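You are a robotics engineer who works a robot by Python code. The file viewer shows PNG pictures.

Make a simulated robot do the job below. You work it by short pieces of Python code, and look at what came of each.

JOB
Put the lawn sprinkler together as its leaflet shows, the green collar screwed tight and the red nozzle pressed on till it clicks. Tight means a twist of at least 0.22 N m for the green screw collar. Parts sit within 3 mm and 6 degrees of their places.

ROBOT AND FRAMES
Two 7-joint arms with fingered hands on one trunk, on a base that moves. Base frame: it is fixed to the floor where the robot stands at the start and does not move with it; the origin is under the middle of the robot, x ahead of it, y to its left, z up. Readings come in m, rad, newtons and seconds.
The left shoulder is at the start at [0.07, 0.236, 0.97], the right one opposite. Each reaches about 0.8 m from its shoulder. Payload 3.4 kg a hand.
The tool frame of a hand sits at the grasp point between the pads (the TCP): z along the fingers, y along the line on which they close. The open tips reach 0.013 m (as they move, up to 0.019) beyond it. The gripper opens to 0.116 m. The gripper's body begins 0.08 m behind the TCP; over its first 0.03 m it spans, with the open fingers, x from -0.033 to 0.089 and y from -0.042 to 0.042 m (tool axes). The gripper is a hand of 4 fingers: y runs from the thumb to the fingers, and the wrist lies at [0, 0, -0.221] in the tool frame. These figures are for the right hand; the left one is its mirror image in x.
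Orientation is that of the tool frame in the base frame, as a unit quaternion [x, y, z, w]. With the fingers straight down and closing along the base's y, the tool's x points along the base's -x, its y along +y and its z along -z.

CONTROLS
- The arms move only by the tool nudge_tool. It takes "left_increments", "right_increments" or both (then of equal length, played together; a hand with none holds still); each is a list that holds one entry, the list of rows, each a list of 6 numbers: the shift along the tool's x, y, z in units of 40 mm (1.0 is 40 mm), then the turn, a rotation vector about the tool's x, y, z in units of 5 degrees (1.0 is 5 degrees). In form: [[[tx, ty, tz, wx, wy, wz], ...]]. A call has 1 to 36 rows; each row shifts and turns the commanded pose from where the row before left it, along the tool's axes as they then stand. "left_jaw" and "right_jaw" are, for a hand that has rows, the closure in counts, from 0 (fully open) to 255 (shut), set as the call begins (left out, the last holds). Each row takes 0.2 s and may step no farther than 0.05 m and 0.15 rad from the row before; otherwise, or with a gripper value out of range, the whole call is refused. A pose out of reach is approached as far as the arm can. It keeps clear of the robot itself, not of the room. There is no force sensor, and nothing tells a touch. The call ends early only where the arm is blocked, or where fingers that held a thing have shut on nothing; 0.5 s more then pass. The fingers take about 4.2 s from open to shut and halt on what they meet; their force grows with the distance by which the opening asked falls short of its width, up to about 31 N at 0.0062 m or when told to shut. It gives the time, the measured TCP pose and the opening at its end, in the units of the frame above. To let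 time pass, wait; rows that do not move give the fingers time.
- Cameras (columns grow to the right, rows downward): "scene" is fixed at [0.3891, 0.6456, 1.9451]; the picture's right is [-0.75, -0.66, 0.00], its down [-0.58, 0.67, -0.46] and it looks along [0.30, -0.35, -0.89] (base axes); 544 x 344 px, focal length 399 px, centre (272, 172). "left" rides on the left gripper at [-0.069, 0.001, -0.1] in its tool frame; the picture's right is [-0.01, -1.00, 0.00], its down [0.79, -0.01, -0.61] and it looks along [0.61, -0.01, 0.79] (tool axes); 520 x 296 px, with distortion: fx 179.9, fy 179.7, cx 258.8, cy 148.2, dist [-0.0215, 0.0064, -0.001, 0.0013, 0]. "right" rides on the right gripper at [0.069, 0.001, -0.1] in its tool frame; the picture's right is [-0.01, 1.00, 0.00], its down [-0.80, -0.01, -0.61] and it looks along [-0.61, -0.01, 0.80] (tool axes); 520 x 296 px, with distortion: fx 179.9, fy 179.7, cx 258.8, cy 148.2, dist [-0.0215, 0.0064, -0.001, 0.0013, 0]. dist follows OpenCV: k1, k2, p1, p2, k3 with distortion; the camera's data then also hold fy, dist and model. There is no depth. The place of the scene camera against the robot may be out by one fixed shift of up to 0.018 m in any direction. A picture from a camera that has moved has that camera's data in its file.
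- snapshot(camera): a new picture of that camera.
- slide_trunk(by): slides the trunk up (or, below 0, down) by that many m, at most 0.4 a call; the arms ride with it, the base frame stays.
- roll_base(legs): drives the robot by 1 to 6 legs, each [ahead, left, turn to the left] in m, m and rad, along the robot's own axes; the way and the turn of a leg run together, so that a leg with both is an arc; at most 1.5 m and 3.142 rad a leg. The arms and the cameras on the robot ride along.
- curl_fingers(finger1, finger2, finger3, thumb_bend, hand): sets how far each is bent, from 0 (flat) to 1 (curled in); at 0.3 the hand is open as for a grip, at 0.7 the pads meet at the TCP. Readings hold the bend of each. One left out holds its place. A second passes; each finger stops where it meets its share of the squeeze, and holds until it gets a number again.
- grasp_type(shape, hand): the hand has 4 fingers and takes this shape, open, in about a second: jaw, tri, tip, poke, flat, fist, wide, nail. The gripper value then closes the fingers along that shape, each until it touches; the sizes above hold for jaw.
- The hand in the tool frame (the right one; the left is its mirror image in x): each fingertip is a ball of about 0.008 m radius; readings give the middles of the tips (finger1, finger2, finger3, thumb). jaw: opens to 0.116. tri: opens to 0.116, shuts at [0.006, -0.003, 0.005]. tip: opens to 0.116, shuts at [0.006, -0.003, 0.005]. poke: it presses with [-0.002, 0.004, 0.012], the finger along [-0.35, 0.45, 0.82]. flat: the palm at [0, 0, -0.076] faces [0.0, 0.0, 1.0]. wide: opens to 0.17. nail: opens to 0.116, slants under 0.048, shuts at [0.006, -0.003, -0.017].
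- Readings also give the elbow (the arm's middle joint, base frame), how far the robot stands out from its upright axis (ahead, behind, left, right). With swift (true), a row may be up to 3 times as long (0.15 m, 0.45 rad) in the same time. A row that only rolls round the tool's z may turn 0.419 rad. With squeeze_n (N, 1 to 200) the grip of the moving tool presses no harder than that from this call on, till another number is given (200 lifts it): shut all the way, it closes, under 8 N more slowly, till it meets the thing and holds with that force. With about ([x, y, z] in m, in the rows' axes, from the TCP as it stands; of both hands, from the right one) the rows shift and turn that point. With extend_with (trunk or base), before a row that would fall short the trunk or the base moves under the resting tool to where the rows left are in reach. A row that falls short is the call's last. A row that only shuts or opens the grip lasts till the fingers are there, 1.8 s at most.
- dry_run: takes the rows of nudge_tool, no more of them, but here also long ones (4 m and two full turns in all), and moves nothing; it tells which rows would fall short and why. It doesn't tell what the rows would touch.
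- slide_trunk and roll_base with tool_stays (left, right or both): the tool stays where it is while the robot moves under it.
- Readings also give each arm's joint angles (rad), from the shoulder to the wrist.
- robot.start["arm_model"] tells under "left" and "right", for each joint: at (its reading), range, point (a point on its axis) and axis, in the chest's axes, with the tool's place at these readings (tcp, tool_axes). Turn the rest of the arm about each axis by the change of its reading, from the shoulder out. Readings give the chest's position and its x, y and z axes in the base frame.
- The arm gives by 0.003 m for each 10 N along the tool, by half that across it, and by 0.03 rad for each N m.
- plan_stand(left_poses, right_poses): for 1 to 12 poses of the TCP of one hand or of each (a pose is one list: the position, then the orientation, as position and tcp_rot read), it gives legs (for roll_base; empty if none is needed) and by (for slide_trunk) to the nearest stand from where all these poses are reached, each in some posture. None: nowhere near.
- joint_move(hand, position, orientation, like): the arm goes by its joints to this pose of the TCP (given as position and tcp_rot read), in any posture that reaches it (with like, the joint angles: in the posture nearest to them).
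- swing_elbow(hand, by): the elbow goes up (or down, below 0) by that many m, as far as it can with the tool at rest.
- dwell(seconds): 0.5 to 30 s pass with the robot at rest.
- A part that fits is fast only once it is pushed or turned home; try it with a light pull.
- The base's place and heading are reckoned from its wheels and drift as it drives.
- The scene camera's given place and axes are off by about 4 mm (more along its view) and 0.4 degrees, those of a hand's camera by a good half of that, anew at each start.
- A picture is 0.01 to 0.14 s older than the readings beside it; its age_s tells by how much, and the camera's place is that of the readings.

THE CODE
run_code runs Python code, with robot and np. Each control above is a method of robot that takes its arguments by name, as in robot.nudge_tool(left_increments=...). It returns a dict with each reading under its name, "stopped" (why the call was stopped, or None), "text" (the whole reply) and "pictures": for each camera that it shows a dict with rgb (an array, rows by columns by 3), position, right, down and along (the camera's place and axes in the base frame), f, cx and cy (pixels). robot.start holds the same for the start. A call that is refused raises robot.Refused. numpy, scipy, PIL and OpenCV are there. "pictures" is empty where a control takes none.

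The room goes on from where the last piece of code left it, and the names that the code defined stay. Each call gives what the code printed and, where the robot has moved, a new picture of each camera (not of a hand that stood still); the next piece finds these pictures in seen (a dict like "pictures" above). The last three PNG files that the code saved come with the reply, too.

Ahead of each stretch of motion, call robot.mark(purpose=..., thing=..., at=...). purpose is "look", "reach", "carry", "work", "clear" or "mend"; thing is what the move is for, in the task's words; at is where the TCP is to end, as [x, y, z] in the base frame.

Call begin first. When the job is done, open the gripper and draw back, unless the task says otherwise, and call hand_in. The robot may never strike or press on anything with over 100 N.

Request:
begin()

```text
The code runs in /workdir/runs/start0.
clock: 0.0
left_position: [0.4203, 0.2335, 1.1409]
left_tcp_rot: [0.001, 1.0, -0.002, 0.001]
left_width: 0.1156
left_shape: jaw
left_bend: [0.3, 0.3, 0.3, 0.3]
left_fingertips: [[-0.0191, 0.0661, 0.0054], [0.0187, 0.0653, 0.0051], [0.0187, -0.0655, 0.0047], [-0.0188, -0.0652, 0.0053]]
left_joint angles: [2.845, 0.386, -2.438, 1.079, -0.539, 2.011, -1.173]
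left_elbow: [0.1664, 0.3214, 1.2098]
right_position: [0.4029, -0.0824, 1.1449]
right_tcp_rot: [0.0, 1.0, 0.0, 0.0]
right_width: 0.1158
right_shape: jaw
right_bend: [0.3, 0.3, 0.3, 0.3]
right_fingertips: [[0.0189, 0.0657, 0.0051], [-0.019, 0.0661, 0.0054], [-0.0197, -0.0662, 0.0054], [0.02, -0.0663, 0.0049]]
right_joint angles: [2.724, 0.14, -2.14, 0.963, 2.67, -2.009, -0.838]
right_elbow: [0.1938, -0.2514, 1.2153]
trunk travel left (down, up): [-0.477, 0.463]
robot x, y, heading: [-0.0014, 0.0039, -0.003]
stands out: [0.515, 0.263, 0.397, 0.328]
chest position: [0.0027, 0.0008, 0.9697]
chest axes: [[1.0, 0.0, -0.0022], [0.0, 1.0, -0.0005], [0.0022, 0.0005, 1.0]]
at 0 s; pictures: scene, right, left
```

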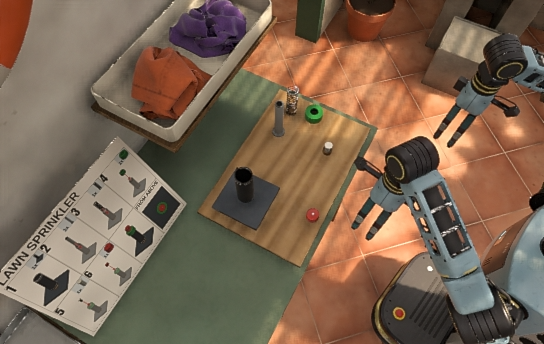

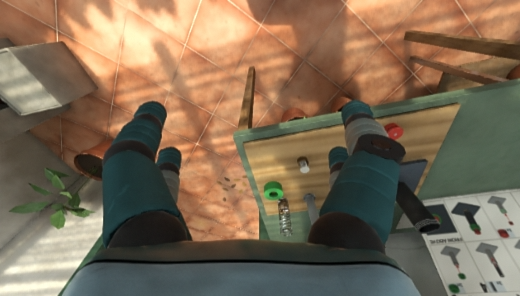

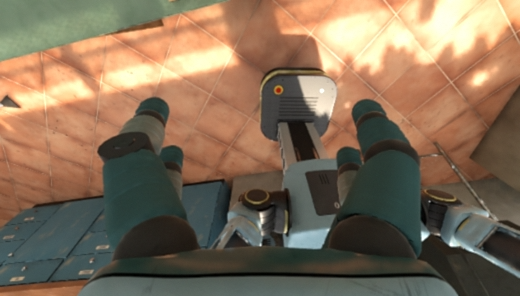

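```python
from PIL import Image
import cv2, json
print(robot.start.keys())
P=robot.start['pictures']
for k,v in P.items():
    print(k,{a:(b if a!='rgb' else b.shape) for a,b in v.items()})
print(robot.start['arm_model'])
def crop(img,box,s,name):
    im=Image.fromarray(np.asarray(img).astype(np.uint8)).crop(box)
    im=im.resize((int(im.width*s),int(im.height*s)),Image.BICUBIC); im.save(name)
crop(P['scene']['rgb'],(0,125,200,344),5,'a.png')
crop(P['scene']['rgb'],(190,70,390,275),5,'b.png')
crop(P['right']['rgb'],(230,90,520,296),4,'c.png')
```

```text
dict_keys(['stopped', 'text', 'clock', 'left_position', 'left_tcp_rot', 'left_width', 'left_shape', 'left_bend', 'left_fingertips', 'left_joint angles', 'left_elbow', 'right_position', 'right_tcp_rot', 'right_width', 'right_shape', 'right_bend', 'right_fingertips', 'right_joint angles', 'right_elbow', 'trunk travel left (down, up)', 'robot x, y, heading', 'stands out', 'chest position', 'chest axes', 'pictures', 'arm_model'])
scene {'position': array([0.3891, 0.6456, 1.9451]), 'right': array([-0.7534, -0.6575,  0.    ]), 'down': array([-0.5839,  0.669 , -0.4598]), 'along': array([ 0.3024, -0.3464, -0.888 ]), 'f': 399.0, 'cx': 272.0, 'cy': 172.0, 'age_s': 0.066, 'rgb': (344, 544, 3)}
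right {'position': array([ 0.3324, -0.0826,  1.2442]), 'right': array([9.2e-03, 1.0e+00, 7.0e-04]), 'down': array([ 0.7955, -0.0077,  0.6059]), 'along': array([ 0.6058, -0.0051, -0.7955]), 'f': 179.9, 'cx': 258.8, 'cy': 148.2, 'fy': 179.7, 'dist': array([-0.0215,  0.0064, -0.001 ,  0.0013,  0.    ]), 'model': 'radial', 'age_s': 0.039, 'rgb': (296, 520, 3)}
left {'position': array([0.4891, 0.2345, 1.2407]), 'right': array([ 1.e-02, -1.e+00, -1.e-04]), 'down': array([-0.7948, -0.008 ,  0.6068]), 'along': array([-0.6067, -0.006 , -0.7949]), 'f': 179.9, 'cx': 258.8, 'cy': 148.2, 'fy': 179.7, 'dist': array([-0.0215,  0.0064, -0.001 ,  0.0013,  0.    ]), 'model': 'radial', 'age_s': 0.046, 'rgb': (296, 520, 3)}
{'left': {'at': [2.84419, 0.38607, -2.4391, 1.07861, -0.53896, 2.00992, -1.17356], 'range': [[-1.15192, 2.96706], [-0.40143, 2.56563], [-2.56563, 2.56563], [0.03491, 2.51327], [-2.86234, 2.86234], [-2.00713, 2.00713], [-3.00197, 3.00197]], 'point': [[0.0679, 0.1687, 0.0003], [0.0679, 0.2356, 0.0004], [0.09, 0.2665, 0.0731], [0.1645, 0.3213, 0.2431], [0.2414, 0.3049, 0.307], [0.4134, 0.2327, 0.3953], [0.4136, 0.2327, 0.3403]], 'axis': [[0.0, -1.0, -0.0005], [-0.9568, -0.0001, 0.2909], [-0.2695, -0.3761, -0.8865], [0.5346, 0.7073, -0.4626], [-0.8332, 0.3498, -0.4281], [0.3865, 0.9223, 0.0015], [-0.0037, -0.0001, 1.0]], 'slides': [False, False, False, False, False, False, False], 'tcp': [0.4142, 0.2328, 0.1739], 'tool_axes': [[-1.0, -0.0005, -0.0037], [-0.0005, 1.0, 0.0001], [0.0037, 0.0001, -1.0]]}, 'right': {'at': [2.72446, 0.13998, -2.14012, 0.96272, 2.67088, -2.0094, -0.83863], 'range': [[-1.15192, 2.96706], [-0.40143, 2.56563], [-2.56563, 2.56563], [0.03491, 2.51327], [-2.86234, 2.86234], [-2.00713, 2.00713], [-3.00197, 3.00197]], 'point': [[0.0679, -0.1697, 0.0002], [0.0679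, -0.2366, 0.0001], [0.1006, -0.2481, 0.0745], [0.1925, -0.2509, 0.2448], [0.2583, -0.2092, 0.3095], [0.397, -0.0844, 0.3978], [0.3972, -0.0843, 0.3428]], 'axis': [[0.0, -1.0, -0.0005], [0.9151, 0.0002, -0.4031], [0.3992, -0.14, 0.9061], [-0.7405, 0.5336, 0.4086], [0.6718, 0.6046, 0.428], [0.6684, -0.7438, 0.0015], [0.0036, 0.0013, -1.0]], 'slides': [False, False, False, False, False, False, False], 'tcp': [0.3978, -0.0841, 0.1764], 'tool_axes': [[-1.0, 0.0002, -0.0036], [0.0002, 1.0, 0.0013], [0.0036, 0.0013, -1.0]]}}
at 0 s; pictures: a.png, b.png, c.png
```

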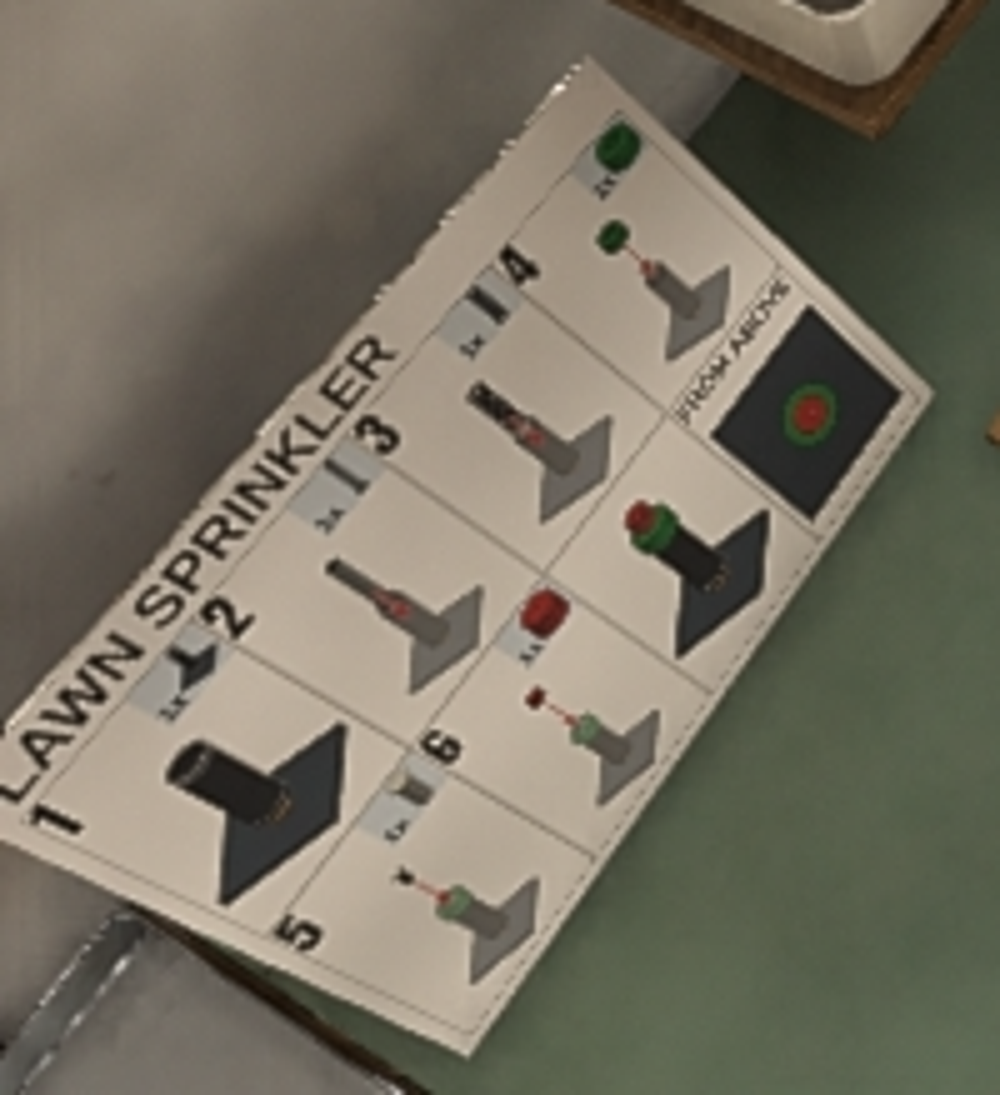

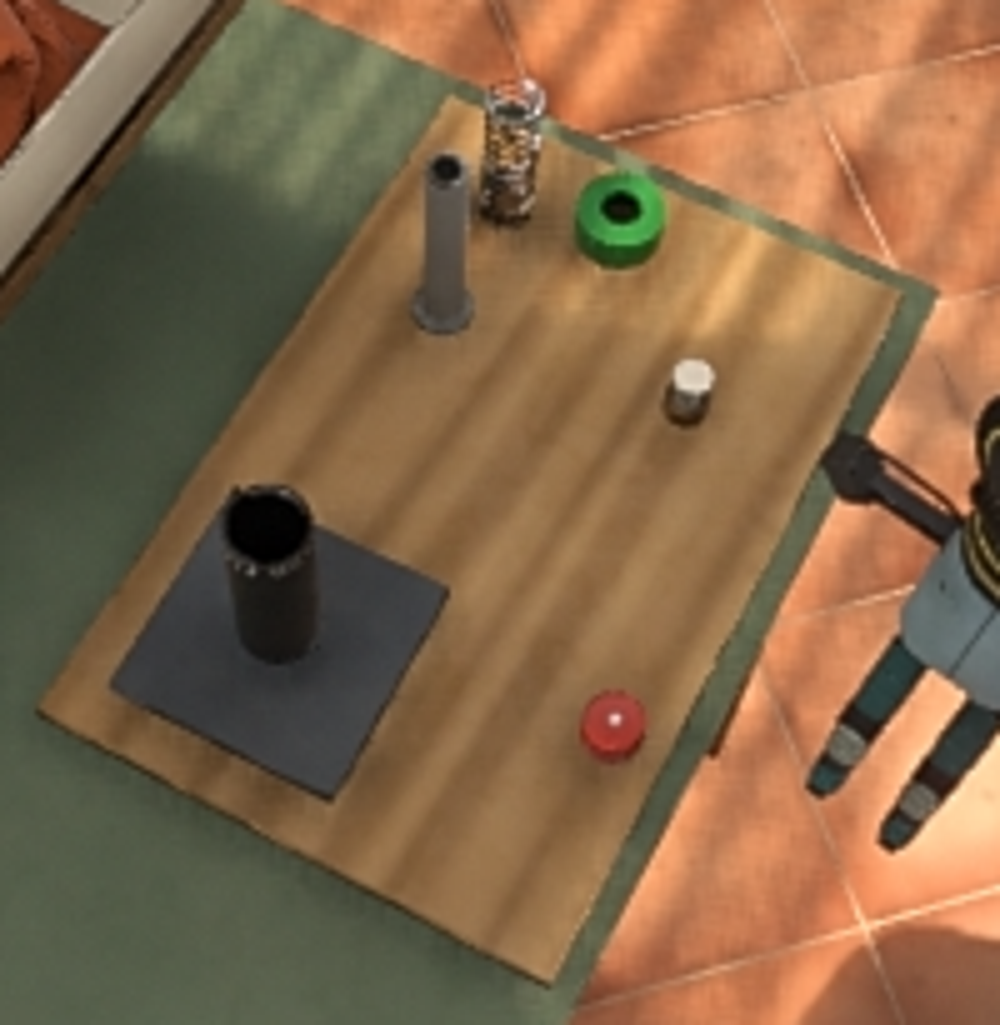

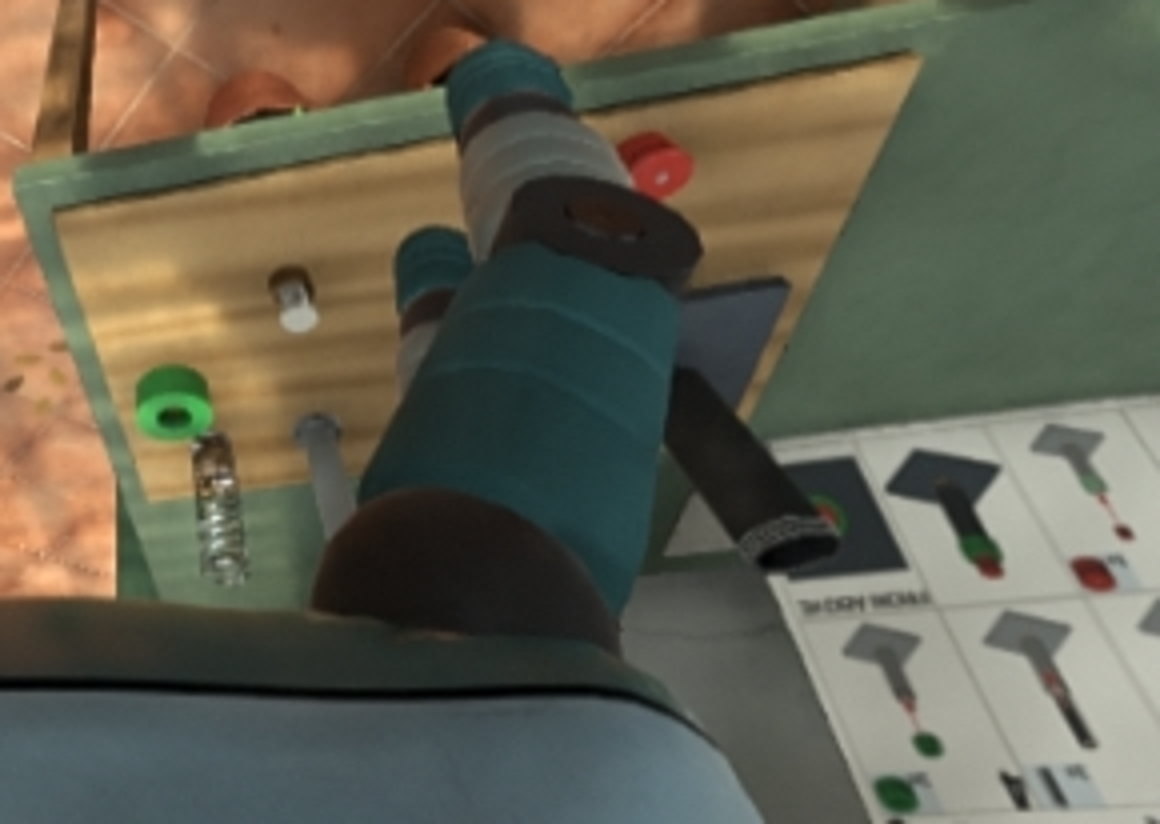

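```python
ims=[robot.snapshot(camera='scene')['pictures']['scene']['rgb'].astype(float) for i in range(6)]
sc=np.mean(ims,0); print(np.std(ims,0).mean())
src=np.float32([[-22+0,257+0+28],[117.5,136],[187,203.5],[93.5,336.5]])
src=np.float32([[-9,286],[117.5,136],[187,203.5],[93.5,336.5]])
dst=np.float32([[0,0],[1500,0],[1500,900],[0,900]])
H=cv2.getPerspectiveTransform(src,dst)
Image.fromarray(cv2.warpPerspective(sc.astype(np.uint8),H,(1500,900),flags=cv2.INTER_CUBIC)).save('a.png')
crop(sc,(260,75,350,165),11,'b.png')
crop(sc,(205,155,325,240),9,'c.png')
print(robot.snapshot(camera='right')['text'])
```

```text
0.6676122418248972
taken
at 0 s; pictures: a.png, b.png, c.png
```

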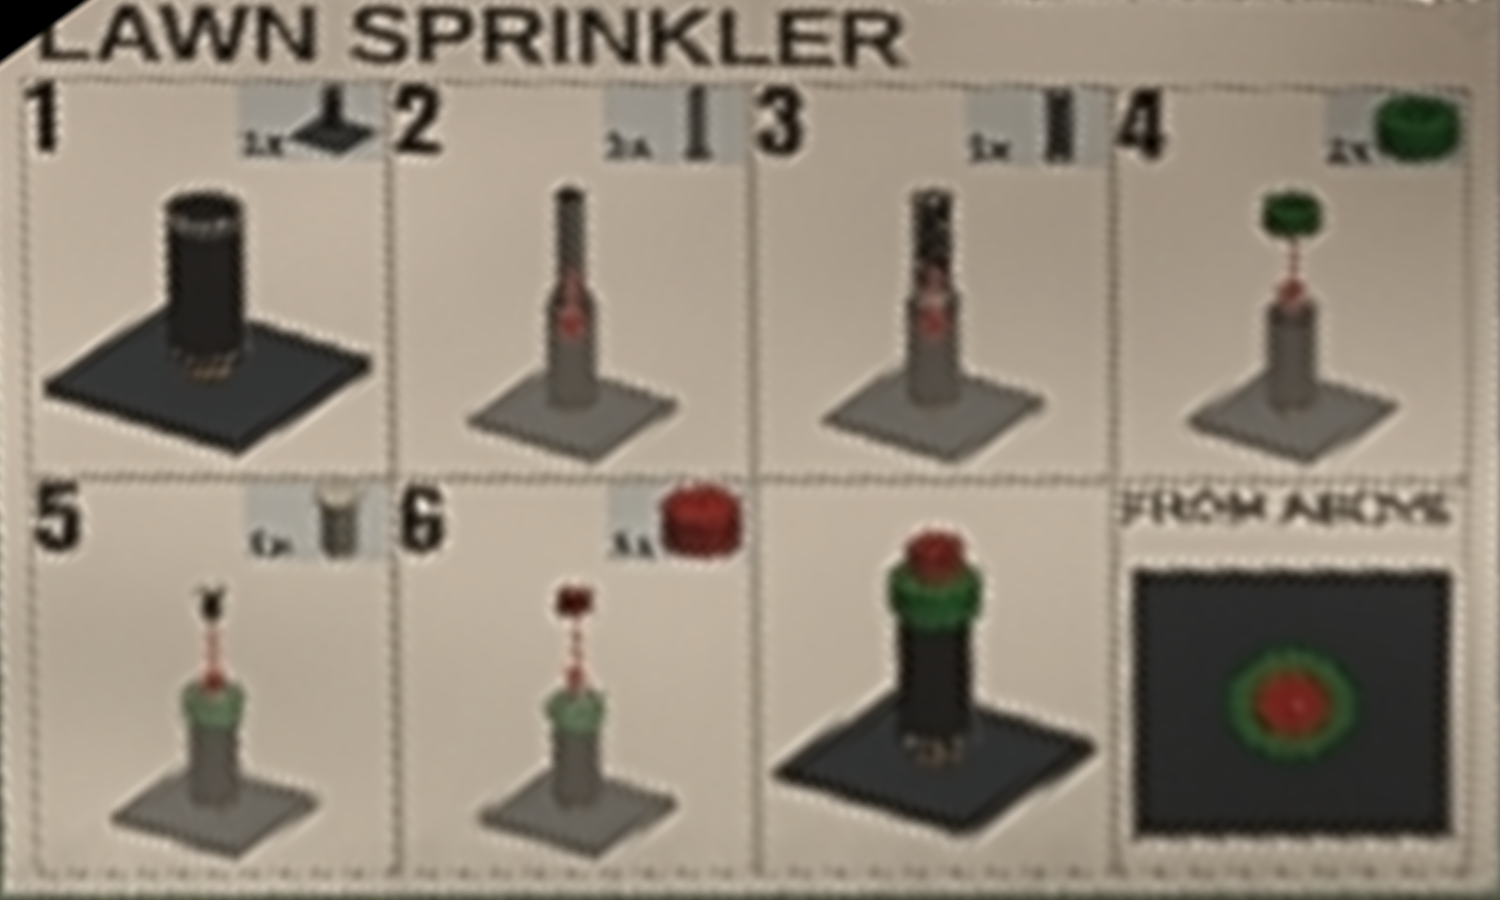

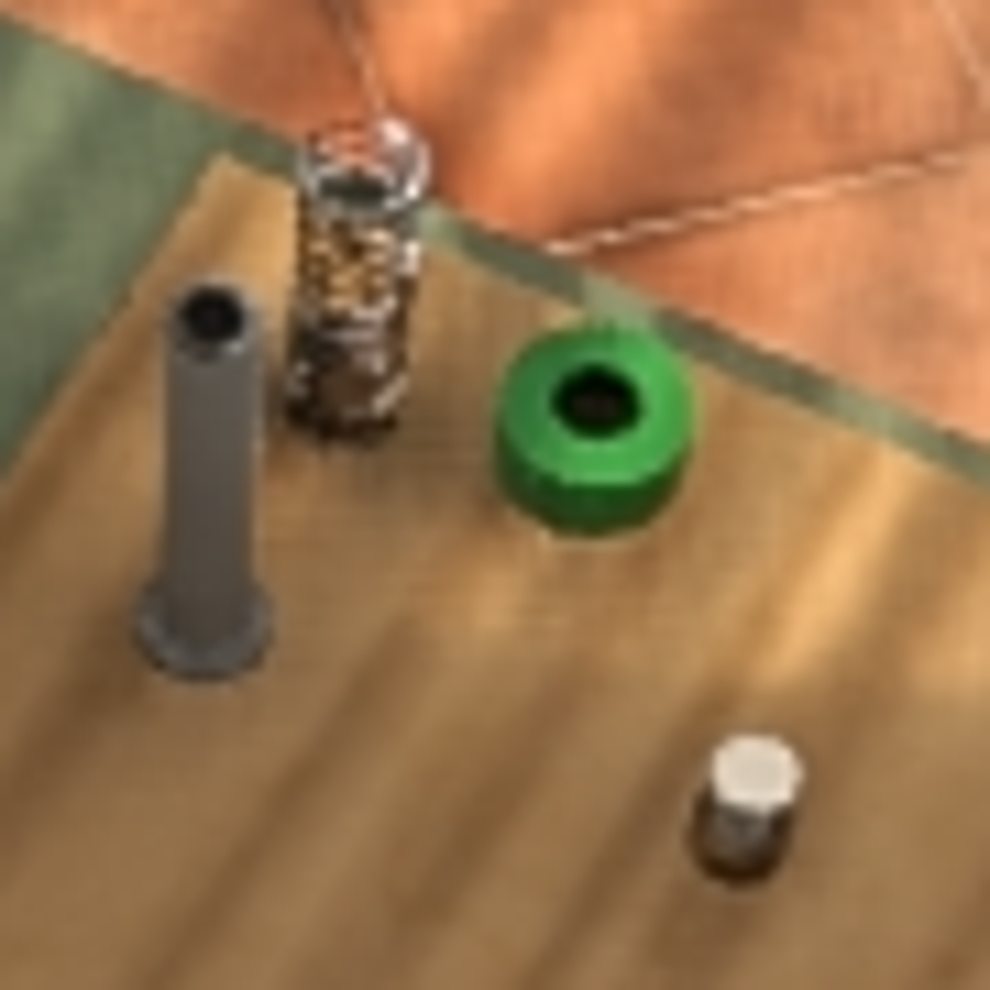

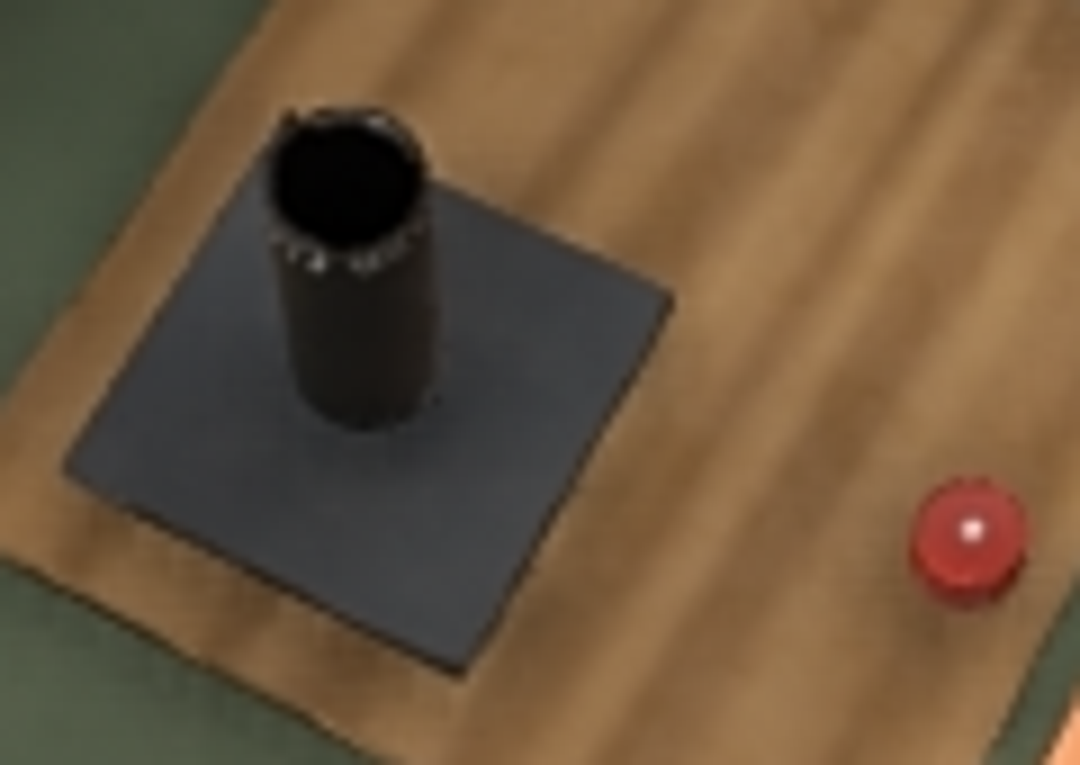

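```python
from scipy.spatial.transform import Rotation as Rot
from scipy.optimize import least_squares
from PIL import ImageDraw
np.set_printoptions(precision=4,suppress=True,linewidth=160)
def camR(c):
    M=np.array([c['right'],c['down'],c['along']],float)
    u,s,vt=np.linalg.svd(M); return u@vt
def Kd(c):
    K=np.array([[c['f'],0,c['cx']],[0,c.get('fy',c['f']),c['cy']],[0,0,1.]])
    return K,np.array(c.get('dist',np.zeros(5)),float)
def ray(c,uv):
    K,d=Kd(c)
    p=cv2.undistortPoints(np.array([[uv]],float),K,d)[0,0]
    v=camR(c).T@np.array([p[0],p[1],1.]); return np.array(c['position'],float),v/np.linalg.norm(v)
def proj(c,X):
    X=np.atleast_2d(np.array(X,float)); K,d=Kd(c)
    Y=(X-np.array(c['position']))@camR(c).T
    return cv2.projectPoints(Y,np.zeros(3),np.zeros(3),K,d)[0][:,0,:]
def tri(obs):
    A=np.zeros((3,3));b=np.zeros(3);rs=[ray(c,uv) for c,uv in obs]
    for o,v in rs:
        M=np.eye(3)-np.outer(v,v);A+=M;b+=M@o
    X=np.linalg.solve(A,b)
    return X,[np.linalg.norm(np.cross(X-o,v)) for o,v in rs]
def onz(c,uv,z):
    o,v=ray(c,uv); return o+v*(z-o[2])/v[2]
def snap(cam,n=4):
    ps=[robot.snapshot(camera=cam)['pictures'][cam] for i in range(n)]
    c=dict(ps[-1]); c['rgb']=np.mean([p['rgb'].astype(float) for p in ps],0); return c
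def view(c,box,s,name,pts=None,gam=1.0,grid=10,lines=None):
    # continuous coords: pixel (i,j) covers [i,i+1)
    img=(255*(np.clip(np.asarray(c['rgb'],float),0,255)/255)**gam).astype(np.uint8)
    im=Image.fromarray(img).crop(box); im=im.resize((int(im.width*s),int(im.height*s)),Image.BICUBIC)
    d=ImageDraw.Draw(im)
    if grid:
        for x in range(-(-box[0]//grid)*grid,box[2],grid):
            d.line([((x-box[0])*s,0),((x-box[0])*s,8)],fill='yellow'); d.text(((x-box[0])*s+2,8),str(x),fill='yellow')
        for y in range(-(-box[1]//grid)*grid,box[3],grid):
            d.line([(0,(y-box[1])*s),(8,(y-box[1])*s)],fill='yellow'); d.text((10,(y-box[1])*s-5),str(y),fill='yellow')
    if pts is not None:
        for p in pts:
            x,y=(p[0]-box[0])*s,(p[1]-box[1])*s; d.ellipse([x-1.2,y-1.2,x+1.2,y+1.2],fill='cyan')
    im.save(name)
S0=snap('scene',6); R0=snap('right',6); L0=snap('left')
view(R0,(230,120,330,245),9,'a.png')
view(R0,(370,90,470,245),7,'b.png',gam=0.7)
view(S0,(335,30,544,260),5,'c.png',gam=0.7,pts=np.vstack([proj(S0,np.array(robot.start[h+'_position'])+Rot.from_quat(robot.start[h+'_tcp_rot']).apply(robot.start[h+'_fingertips'])) for h in('left','right')]))
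```

```text
at 0 s; pictures: a.png, b.png, c.png
```

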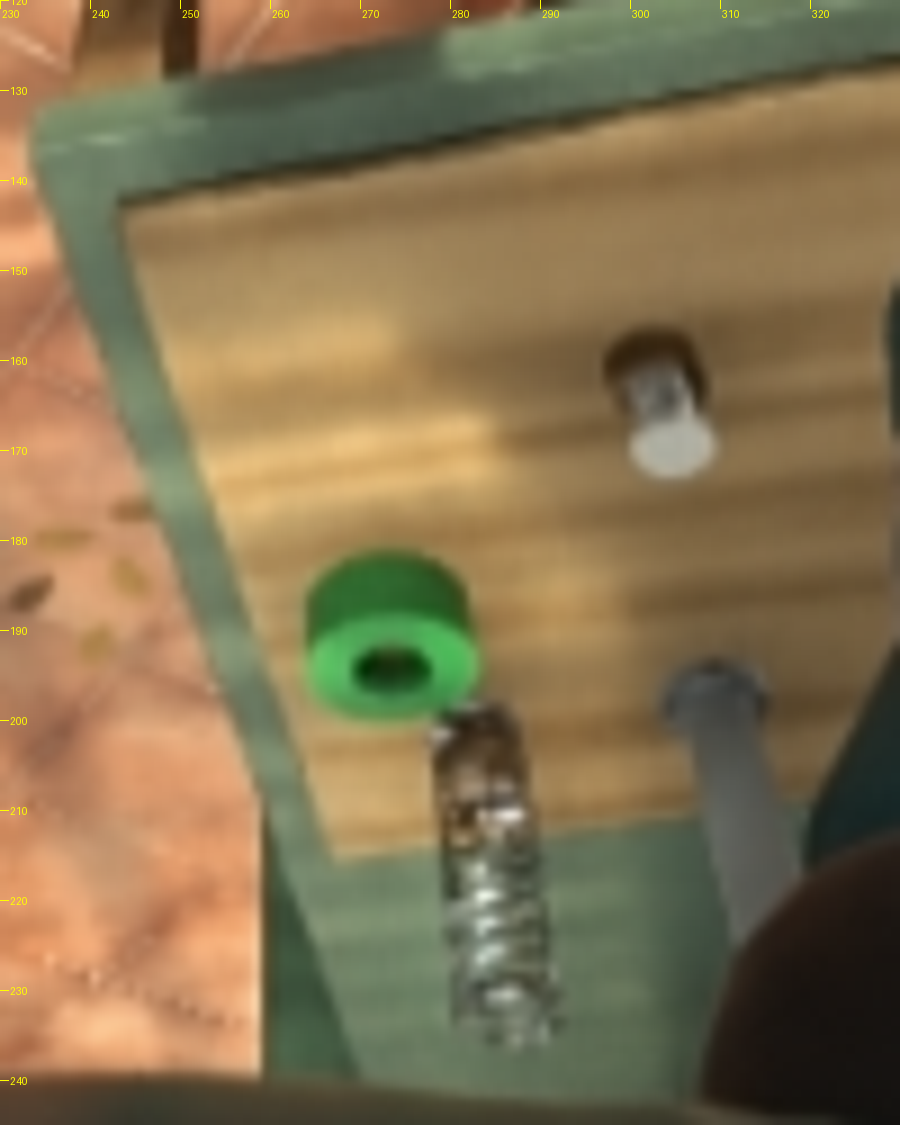

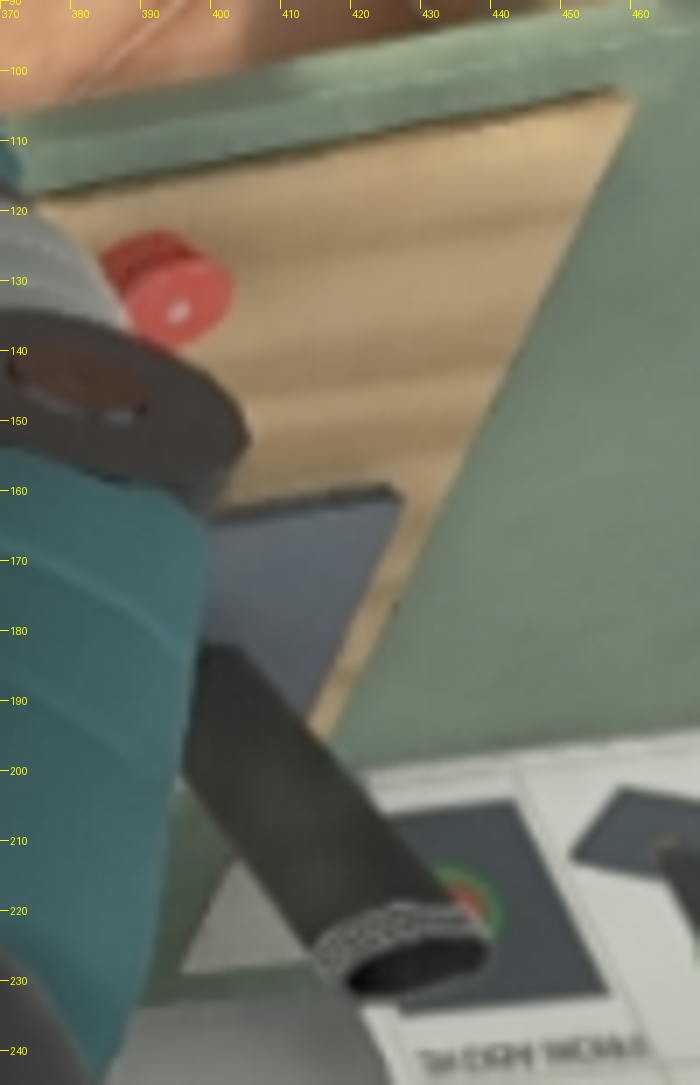

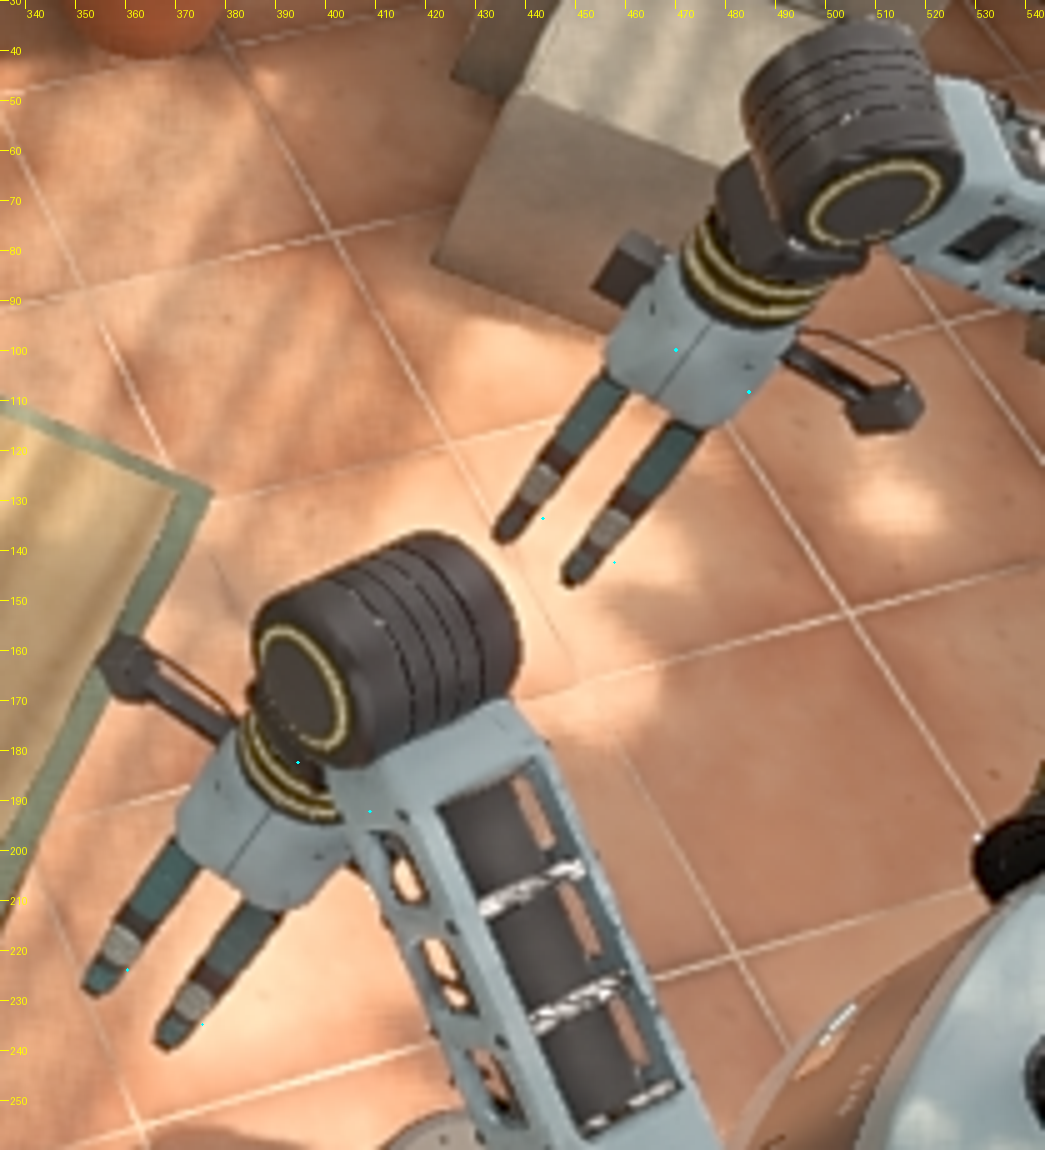

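```python
def tips(r,h): return np.array(r[h+'_position'])+Rot.from_quat(r[h+'_tcp_rot']).apply(r[h+'_fingertips'])
tr,tl=tips(robot.start,'right'),tips(robot.start,'left')
known=[(tr[1],(436.6,135.6)),(tr[0],(450.2,144.4)),(tl[0],(354.6,226.0)),(tl[1],(369,236.8))]
com={'bNR':((370.6,128.0),(243.2,143.2)),'bFR':((280.2,88.9),(267,216)),'bNL':((300,266.6),(461,103.5)),
'collar':((314.4,111.5),(273.6,194.2)),'filter':((328.7,145.2),(304.8,169.6)),'nozzle':((313,213.7),(395.4,134.4)),
'body':((243.6,175),(429.6,227.7)),'pNL':((256.1,229.2),(427.5,161)),'spring':((292.9,89.8),(286.3,233.5)),'riserb':((278.6,131.4),(309.5,198))}
def adj(c,p):
    d=dict(c); Rr=Rot.from_rotvec(p[3:6]); M=camR(c)
    d['position']=np.array(c['position'])+p[:3]
    for k,m in zip(('right','down','along'),M): d[k]=Rr.apply(m)
    return d
names=list(com)
def res(x):
    s=adj(S0,x[:6]); r=adj(R0,x[6:12]); X=x[12:].reshape(-1,3); o=[]
    for Xk,uv in known: o+=list((proj(s,Xk)[0]-uv)/0.7)
    for n,Xk in zip(names,X):
        o+=list((proj(s,Xk)[0]-com[n][0])/0.5)+list((proj(r,Xk)[0]-com[n][1])/0.5)
    o+=list(x[:3]/0.011)+list(x[3:6]/0.005)+list(x[6:9]/0.002)+list(x[9:12]/0.004)
    o+=[(X[0,2]-X[1,2])/0.0005,(X[0,2]-X[2,2])/0.0005]
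    return np.array(o)
x0=np.r_[np.zeros(12),np.ravel([tri([(S0,com[n][0]),(R0,com[n][1])])[0] for n in names])]
sol=least_squares(res,x0,x_scale=0.01); print(sol.x[:12],sol.cost); print(sol.fun.round(1))
for n,X in zip(names,sol.x[12:].reshape(-1,3)): print(n,X)
sp=sol.x[:6].copy(); S0a=adj(S0,sp)
zb=sol.x[14]
for n,uv in dict(riserb=(278.6,131.4),springb=(291,110.5),pFL=(212,206.8),pNR=(280,187.7),pNL=(256.1,229.2),bFL=(197.7,211.5),tNR=(377.5,128),t2=(307,272)).items(): print(n,onz(S0a,uv,zb+0.003))
for z in np.arange(.09,.16,.01): print(z,onz(S0a,(260+213/11,75+315/11),zb+z))
```

```text
[-0.0053 -0.0069  0.0104 -0.0007  0.0012 -0.0064  0.0013  0.0002 -0.0003 -0.0005  0.0021  0.001 ] 6.440760040877251
[-0.3  0.3  0.5  0.  -0.5 -0.2 -0.  -0.3  0.9  1.3 -0.3  1.5 -0.6 -0.3 -0.2 -1.2  0.3  0.3  0.   0.4 -0.   0.2 -0.1  0.1 -0.  -0.3  0.1 -0.2 -0.1 -0.3  0.1
 -0.2  0.   0.1 -0.   0.1 -0.1 -0.2  0.1 -0.2  0.  -0.3  0.2 -0.2 -0.  -0.2  0.1 -0.1 -0.5 -0.6  0.9 -0.1  0.2 -1.3  0.7  0.1 -0.1 -0.1  0.5  0.2 -0.2  0.1]
bNR [ 0.6117 -0.1262  0.8582]
bFR [ 0.945  -0.0569  0.8583]
bNL [0.5025 0.3796 0.8581]
collar [ 0.7839 -0.0404  0.8871]
filter [0.6686 0.0373 0.8976]
nozzle [0.5681 0.2425 0.8836]
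body [0.7498 0.3264 1.0191]
pNL [0.6633 0.3816 0.8734]
spring [ 0.8518 -0.0057  0.9765]
riserb [0.8318 0.0837 0.8655]
riserb [0.8333 0.0817 0.8612]
springb [ 0.8558 -0.009   0.8612]
pFL [0.811  0.4122 0.8612]
pNR [0.6991 0.2334 0.8612]
pNL [0.6661 0.3788 0.8612]
bFL [0.8323 0.4502 0.8612]
tNR [ 0.5966 -0.1401  0.8612]
t2 [0.4789 0.3794 0.8612]
0.09 [0.8624 0.0459 0.9482]
0.09999999999999999 [0.8576 0.0518 0.9582]
0.10999999999999999 [0.8529 0.0577 0.9682]
0.11999999999999998 [0.8481 0.0636 0.9782]
0.12999999999999998 [0.8434 0.0695 0.9882]
0.13999999999999996 [0.8386 0.0754 0.9982]
0.14999999999999997 [0.8339 0.0813 1.0082]
0.15999999999999998 [0.8291 0.0871 1.0182]
at 0 s; pictures: none, as the robot has not moved
```

```python
AM=robot.start['arm_model']
def fk(h,q):
    m=AM[h]; R=np.eye(3); t=np.zeros(3); pts=[]
    for i in range(7):
        a=np.array(m['axis'][i]);a/=np.linalg.norm(a);p=np.array(m['point'][i])
        pts.append(R@p+t)
        Ri=Rot.from_rotvec(a*(q[i]-m['at'][i])).as_matrix()
        t=R@(p-Ri@p)+t; R=R@Ri
    return R@np.array(m['tcp'])+t, R@np.array(m['tool_axes']).T, np.array(pts)
def ik(h,p,Rm,chest,yaw,q0,w=0.003):
    C=Rot.from_euler('z',yaw).as_matrix(); pl=C.T@(np.array(p)-chest); Rl=C.T@Rm
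    rg=np.array(AM[h]['range'])
    def f(q):
        a,b,_=fk(h,q); return np.r_[a-pl,0.3*Rot.from_matrix(Rl.T@b).as_rotvec(),w*(q-q0)]
    s=least_squares(f,np.clip(q0,rg[:,0]+1e-3,rg[:,1]-1e-3),bounds=(rg[:,0],rg[:,1]))
    return s.x,np.linalg.norm(s.fun[:6]),C@fk(h,s.x)[2][3]+chest
D0=np.diag([-1.,1,-1])
def Rz(a): return Rot.from_euler('z',a,degrees=True).as_matrix()
def down(yaw): return Rz(yaw)@D0
def side_left(az,tilt):
    z=np.array([np.cos(np.radians(az))*np.cos(np.radians(tilt)),np.sin(np.radians(az))*np.cos(np.radians(tilt)),-np.sin(np.radians(tilt))])
    x=np.array([0,0,-1.]); x-=z*(x@z); x/=np.linalg.norm(x)
    return np.array([x,np.cross(z,x),z]).T
for uv in [(262,75),(335,75),(262,140),(335,130)]: print('base',onz(L0,uv,0.2))
for uv in [(187,203.5),(93.5,336.5)]: print('leaf',onz(S0a,uv,0.855))
yaw=np.radians(12); U=Rz(12)
for (u,v,zt) in [(0.32,0.17,1.30)]:
    ch=U@np.array([u,v,zt]); print('chest',ch)
    q=np.array(robot.start['right_joint angles'])
    for z in np.linspace(.97,zt,6): q,e,el=ik('right',robot.start['right_position'],D0,np.array([0,0,z]),0,q)
    print(q,e,el)
    for n,p in [('riser',(.833,.082,1.0)),('riserup',(.82,.12,1.18)),('over',(.75,.326,1.19)),('in',(.75,.326,1.02)),('spring',(.852,-.006,.97)),('collar',(.784,-.04,.875)),('filter',(.669,.037,.89)),('noz',(.568,.2425,.875))]:
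        q,e,el=ik('right',p,down(12),ch,yaw,q); print(n,q,round(e,4),el)
    q=np.array(robot.start['left_joint angles'])
    for z in np.linspace(.97,zt,6): q,e,el=ik('left',robot.start['left_position'],D0,np.array([0,0,z]),0,q)
    print(q,e,el); qs=q.copy()
    p0=ch+U@np.array([.42,.2335,1.141-zt])
    for az in (-30,-50,-70):
        q=qs.copy(); R1=side_left(az,20); rv=Rot.from_matrix(down(12).T@R1).as_rotvec(); print('az',az,np.degrees(rv))
        for s in np.linspace(0,1,9)[1:]:
            q,e,el=ik('left',p0+s*(np.array([.75,.326,.93])-p0),down(12)@Rot.from_rotvec(rv*s).as_matrix(),ch,yaw,q)
        print('  ',q,round(e,4),el)
```

```text
base [0.2075 0.2142 0.2   ]
base [ 0.2123 -0.1924  0.2   ]
base [-0.2324  0.2049  0.2   ]
base [-0.1452 -0.2875  0.2   ]
leaf [0.8773 0.452  0.855 ]
leaf [0.7909 0.8635 0.855 ]
chest [0.2777 0.2328 1.3   ]
[ 2.5448  0.2762 -2.4133  1.9383  2.445  -1.0053 -0.6022] 1.3316525868719327e-05 [ 0.2359 -0.2929  1.5104]
riser [ 2.0583  0.607  -2.5656  1.5568  2.0802 -0.9418 -0.9961] 0.0 [ 0.6356 -0.0793  1.3887]
riserup [ 2.3839  0.5844 -2.4248  1.561   2.2508 -1.3213 -0.9765] 0.0 [ 0.5967 -0.0795  1.4589]
over [ 2.2912  0.0712 -2.209   1.3554  2.4302 -1.3094 -0.6528] 0.0 [0.6049 0.0641 1.4688]
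in [ 2.0198 -0.0139 -2.375   1.4126  2.2811 -0.958  -0.573 ] 0.0 [0.6375 0.0916 1.4007]
spring [ 1.9692  0.7868 -2.5656  1.4405  2.0199 -0.9512 -1.2072] 0.0 [ 0.6243 -0.1221  1.3576]
collar [ 1.7866  0.9561 -2.5648  1.5972  1.7243 -0.7598 -1.0609] 0.0 [ 0.6057 -0.1585  1.3135]
filter [ 1.8364  1.0309 -2.5656  2.1126  1.2514 -0.8541 -0.4394] 0.0001 [ 0.5918 -0.1739  1.3176]
noz [ 1.4987  0.3211 -2.2172  2.0413  1.1621 -1.0227  0.2878] 0.0001 [0.6657 0.0075 1.2643]
[ 2.5738  0.7834 -2.5656  2.0133 -1.0187  1.1925 -0.7951] 1.66041467970401e-05 [0.1979 0.4174 1.4605]
az -30 [ 25.595  -66.6771  36.5534]
   [ 0.0383  0.4278 -0.7305  1.7941 -2.8623  0.3106 -1.5029] 0.0 [0.3062 0.5782 1.0447]
az -50 [ 37.6722 -62.6971  53.8015]
   [ 0.7768  0.7343 -1.5179  1.6418 -2.8623 -0.078  -0.9522] 0.0 [0.4152 0.6686 1.1434]
az -70 [ 49.6116 -57.0716  70.8527]
   [ 1.4798  0.3803 -2.5194  1.3564 -2.1468 -0.7297 -1.1523] 0.0 [0.5286 0.615  1.2542]
at 0 s; pictures: none, as the robot has not moved
```

```python
LOG=[]
def show(r,hs=('right',)):
    global last
    last=r; LOG.append(r)
    print('t',r['clock'],'stopped',r['stopped'])
    for h in hs:
        Rm=Rot.from_quat(r[h+'_tcp_rot']).as_matrix()
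        print(h,np.array(r[h+'_position']),'zyx',Rot.from_matrix(Rm@D0.T).as_euler('zyx',degrees=True).round(2),'w',r[h+'_width'],'bend',r[h+'_bend'],'\n  q',r[h+'_joint angles'],'el',r[h+'_elbow'],'\n  tips',r[h+'_fingertips'])
robot.mark(purpose='reach',thing='grey riser',at=[0.69,0.236,1.145])
r=robot.slide_trunk(by=0.28,tool_stays='both'); show(r,('left','right'))
if not r['stopped']:
    r=robot.roll_base(legs=[[0.301,0.20,0.21]]); show(r,('left','right')); print(r['text'])
```

```text
t 4.8 stopped None
left [0.4193 0.2342 1.1413] zyx [ 0.    0.   -0.23] w 0.1156 bend [0.3, 0.3, 0.3, 0.3] 
  q [2.71, 0.761, -2.566, 1.983, -0.899, 1.295, -0.846] el [0.1803, 0.415, 1.4282] 
  tips [[-0.0191, 0.0661, 0.0054], [0.0187, 0.0653, 0.0051], [0.0187, -0.0655, 0.0047], [-0.0188, -0.0652, 0.0053]]
right [ 0.402  -0.0824  1.1436] zyx [ 0.  0. -0.] w 0.1158 bend [0.3, 0.3, 0.3, 0.3] 
  q [2.602, 0.349, -2.328, 1.906, 2.464, -1.162, -0.6] el [0.2233, -0.3095, 1.4667] 
  tips [[0.0189, 0.0657, 0.0051], [-0.019, 0.0661, 0.0054], [-0.0197, -0.0662, 0.0054], [0.02, -0.0663, 0.0049]]
t 7.6 stopped None
left [0.65   0.5528 1.1404] zyx [12.29  0.22 -0.14] w 0.1156 bend [0.3, 0.3, 0.3, 0.3] 
  q [2.709, 0.761, -2.564, 1.981, -0.897, 1.295, -0.846] el [0.3725, 0.6756, 1.4267] 
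  tips [[-0.0191, 0.0661, 0.0054], [0.0187, 0.0653, 0.0051], [0.0187, -0.0655, 0.0047], [-0.0188, -0.0652, 0.0053]]
right [0.701  0.2398 1.1437] zyx [12.29  0.22 -0.14] w 0.1158 bend [0.3, 0.3, 0.3, 0.3] 
  q [2.602, 0.351, -2.328, 1.904, 2.464, -1.166, -0.602] el [0.5714, -0.0204, 1.4657] 
  tips [[0.0189, 0.0657, 0.0051], [-0.019, 0.0661, 0.0054], [-0.0197, -0.0662, 0.0054], [0.02, -0.0663, 0.0049]]
clock: 7.6
left_position: [0.65, 0.5528, 1.1404]
left_tcp_rot: [-0.107, 0.994, -0.001, -0.002]
left_width: 0.1156
left_shape: jaw
left_bend: [0.3, 0.3, 0.3, 0.3]
left_fingertips: [[-0.0191, 0.0661, 0.0054], [0.0187, 0.0653, 0.0051], [0.0187, -0.0655, 0.0047], [-0.0188, -0.0652, 0.0053]]
left_joint angles: [2.709, 0.761, -2.564, 1.981, -0.897, 1.295, -0.846]
left_elbow: [0.3725, 0.6756, 1.4267]
right_position: [0.701, 0.2398, 1.1437]
right_tcp_rot: [-0.107, 0.994, -0.001, -0.002]
right_width: 0.1158
right_shape: jaw
right_bend: [0.3, 0.3, 0.3, 0.3]
right_fingertips: [[0.0189, 0.0657, 0.0051], [-0.019, 0.0661, 0.0054], [-0.0197, -0.0662, 0.0054], [0.02, -0.0663, 0.0049]]
right_joint angles: [2.602, 0.351, -2.328, 1.904, 2.464, -1.166, -0.602]
right_elbow: [0.5714, -0.0204, 1.4657]
trunk travel left (down, up): [-0.756, 0.184]
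robot x, y, heading: [0.2873, 0.2318, 0.209]
stands out: [0.517, 0.263, 0.492, 0.378]
chest position: [0.2915, 0.2358, 1.2485]
chest axes: [[0.9771, 0.2127, -0.0037], [-0.2127, 0.9771, -0.0012], [0.0033, 0.002, 1.0]]
at 8 s; pictures: scene, right, left
```

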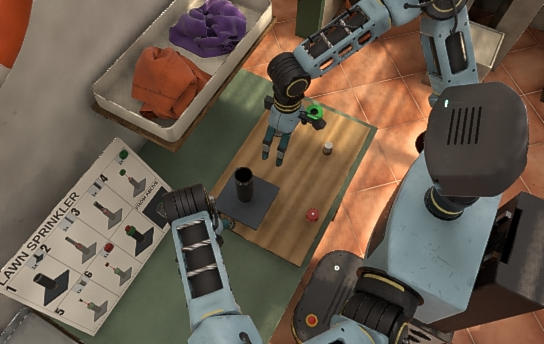

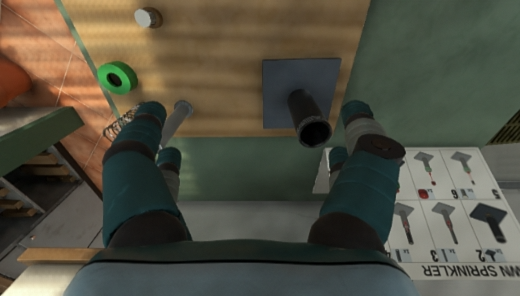

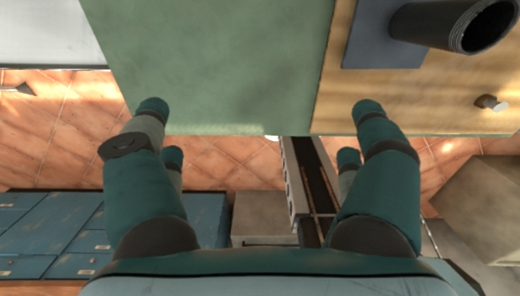

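```python
S1=snap('scene');R1=snap('right');L1=snap('left'); r1=last
view(R1,(250,45,360,160),9,'a.png',gam=0.6)
view(R1,(85,0,215,160),7,'b.png',gam=0.8)
view(L1,(300,0,520,145),6,'c.png',gam=0.6)
```

```text
at 8 s; pictures: a.png, b.png, c.png
```

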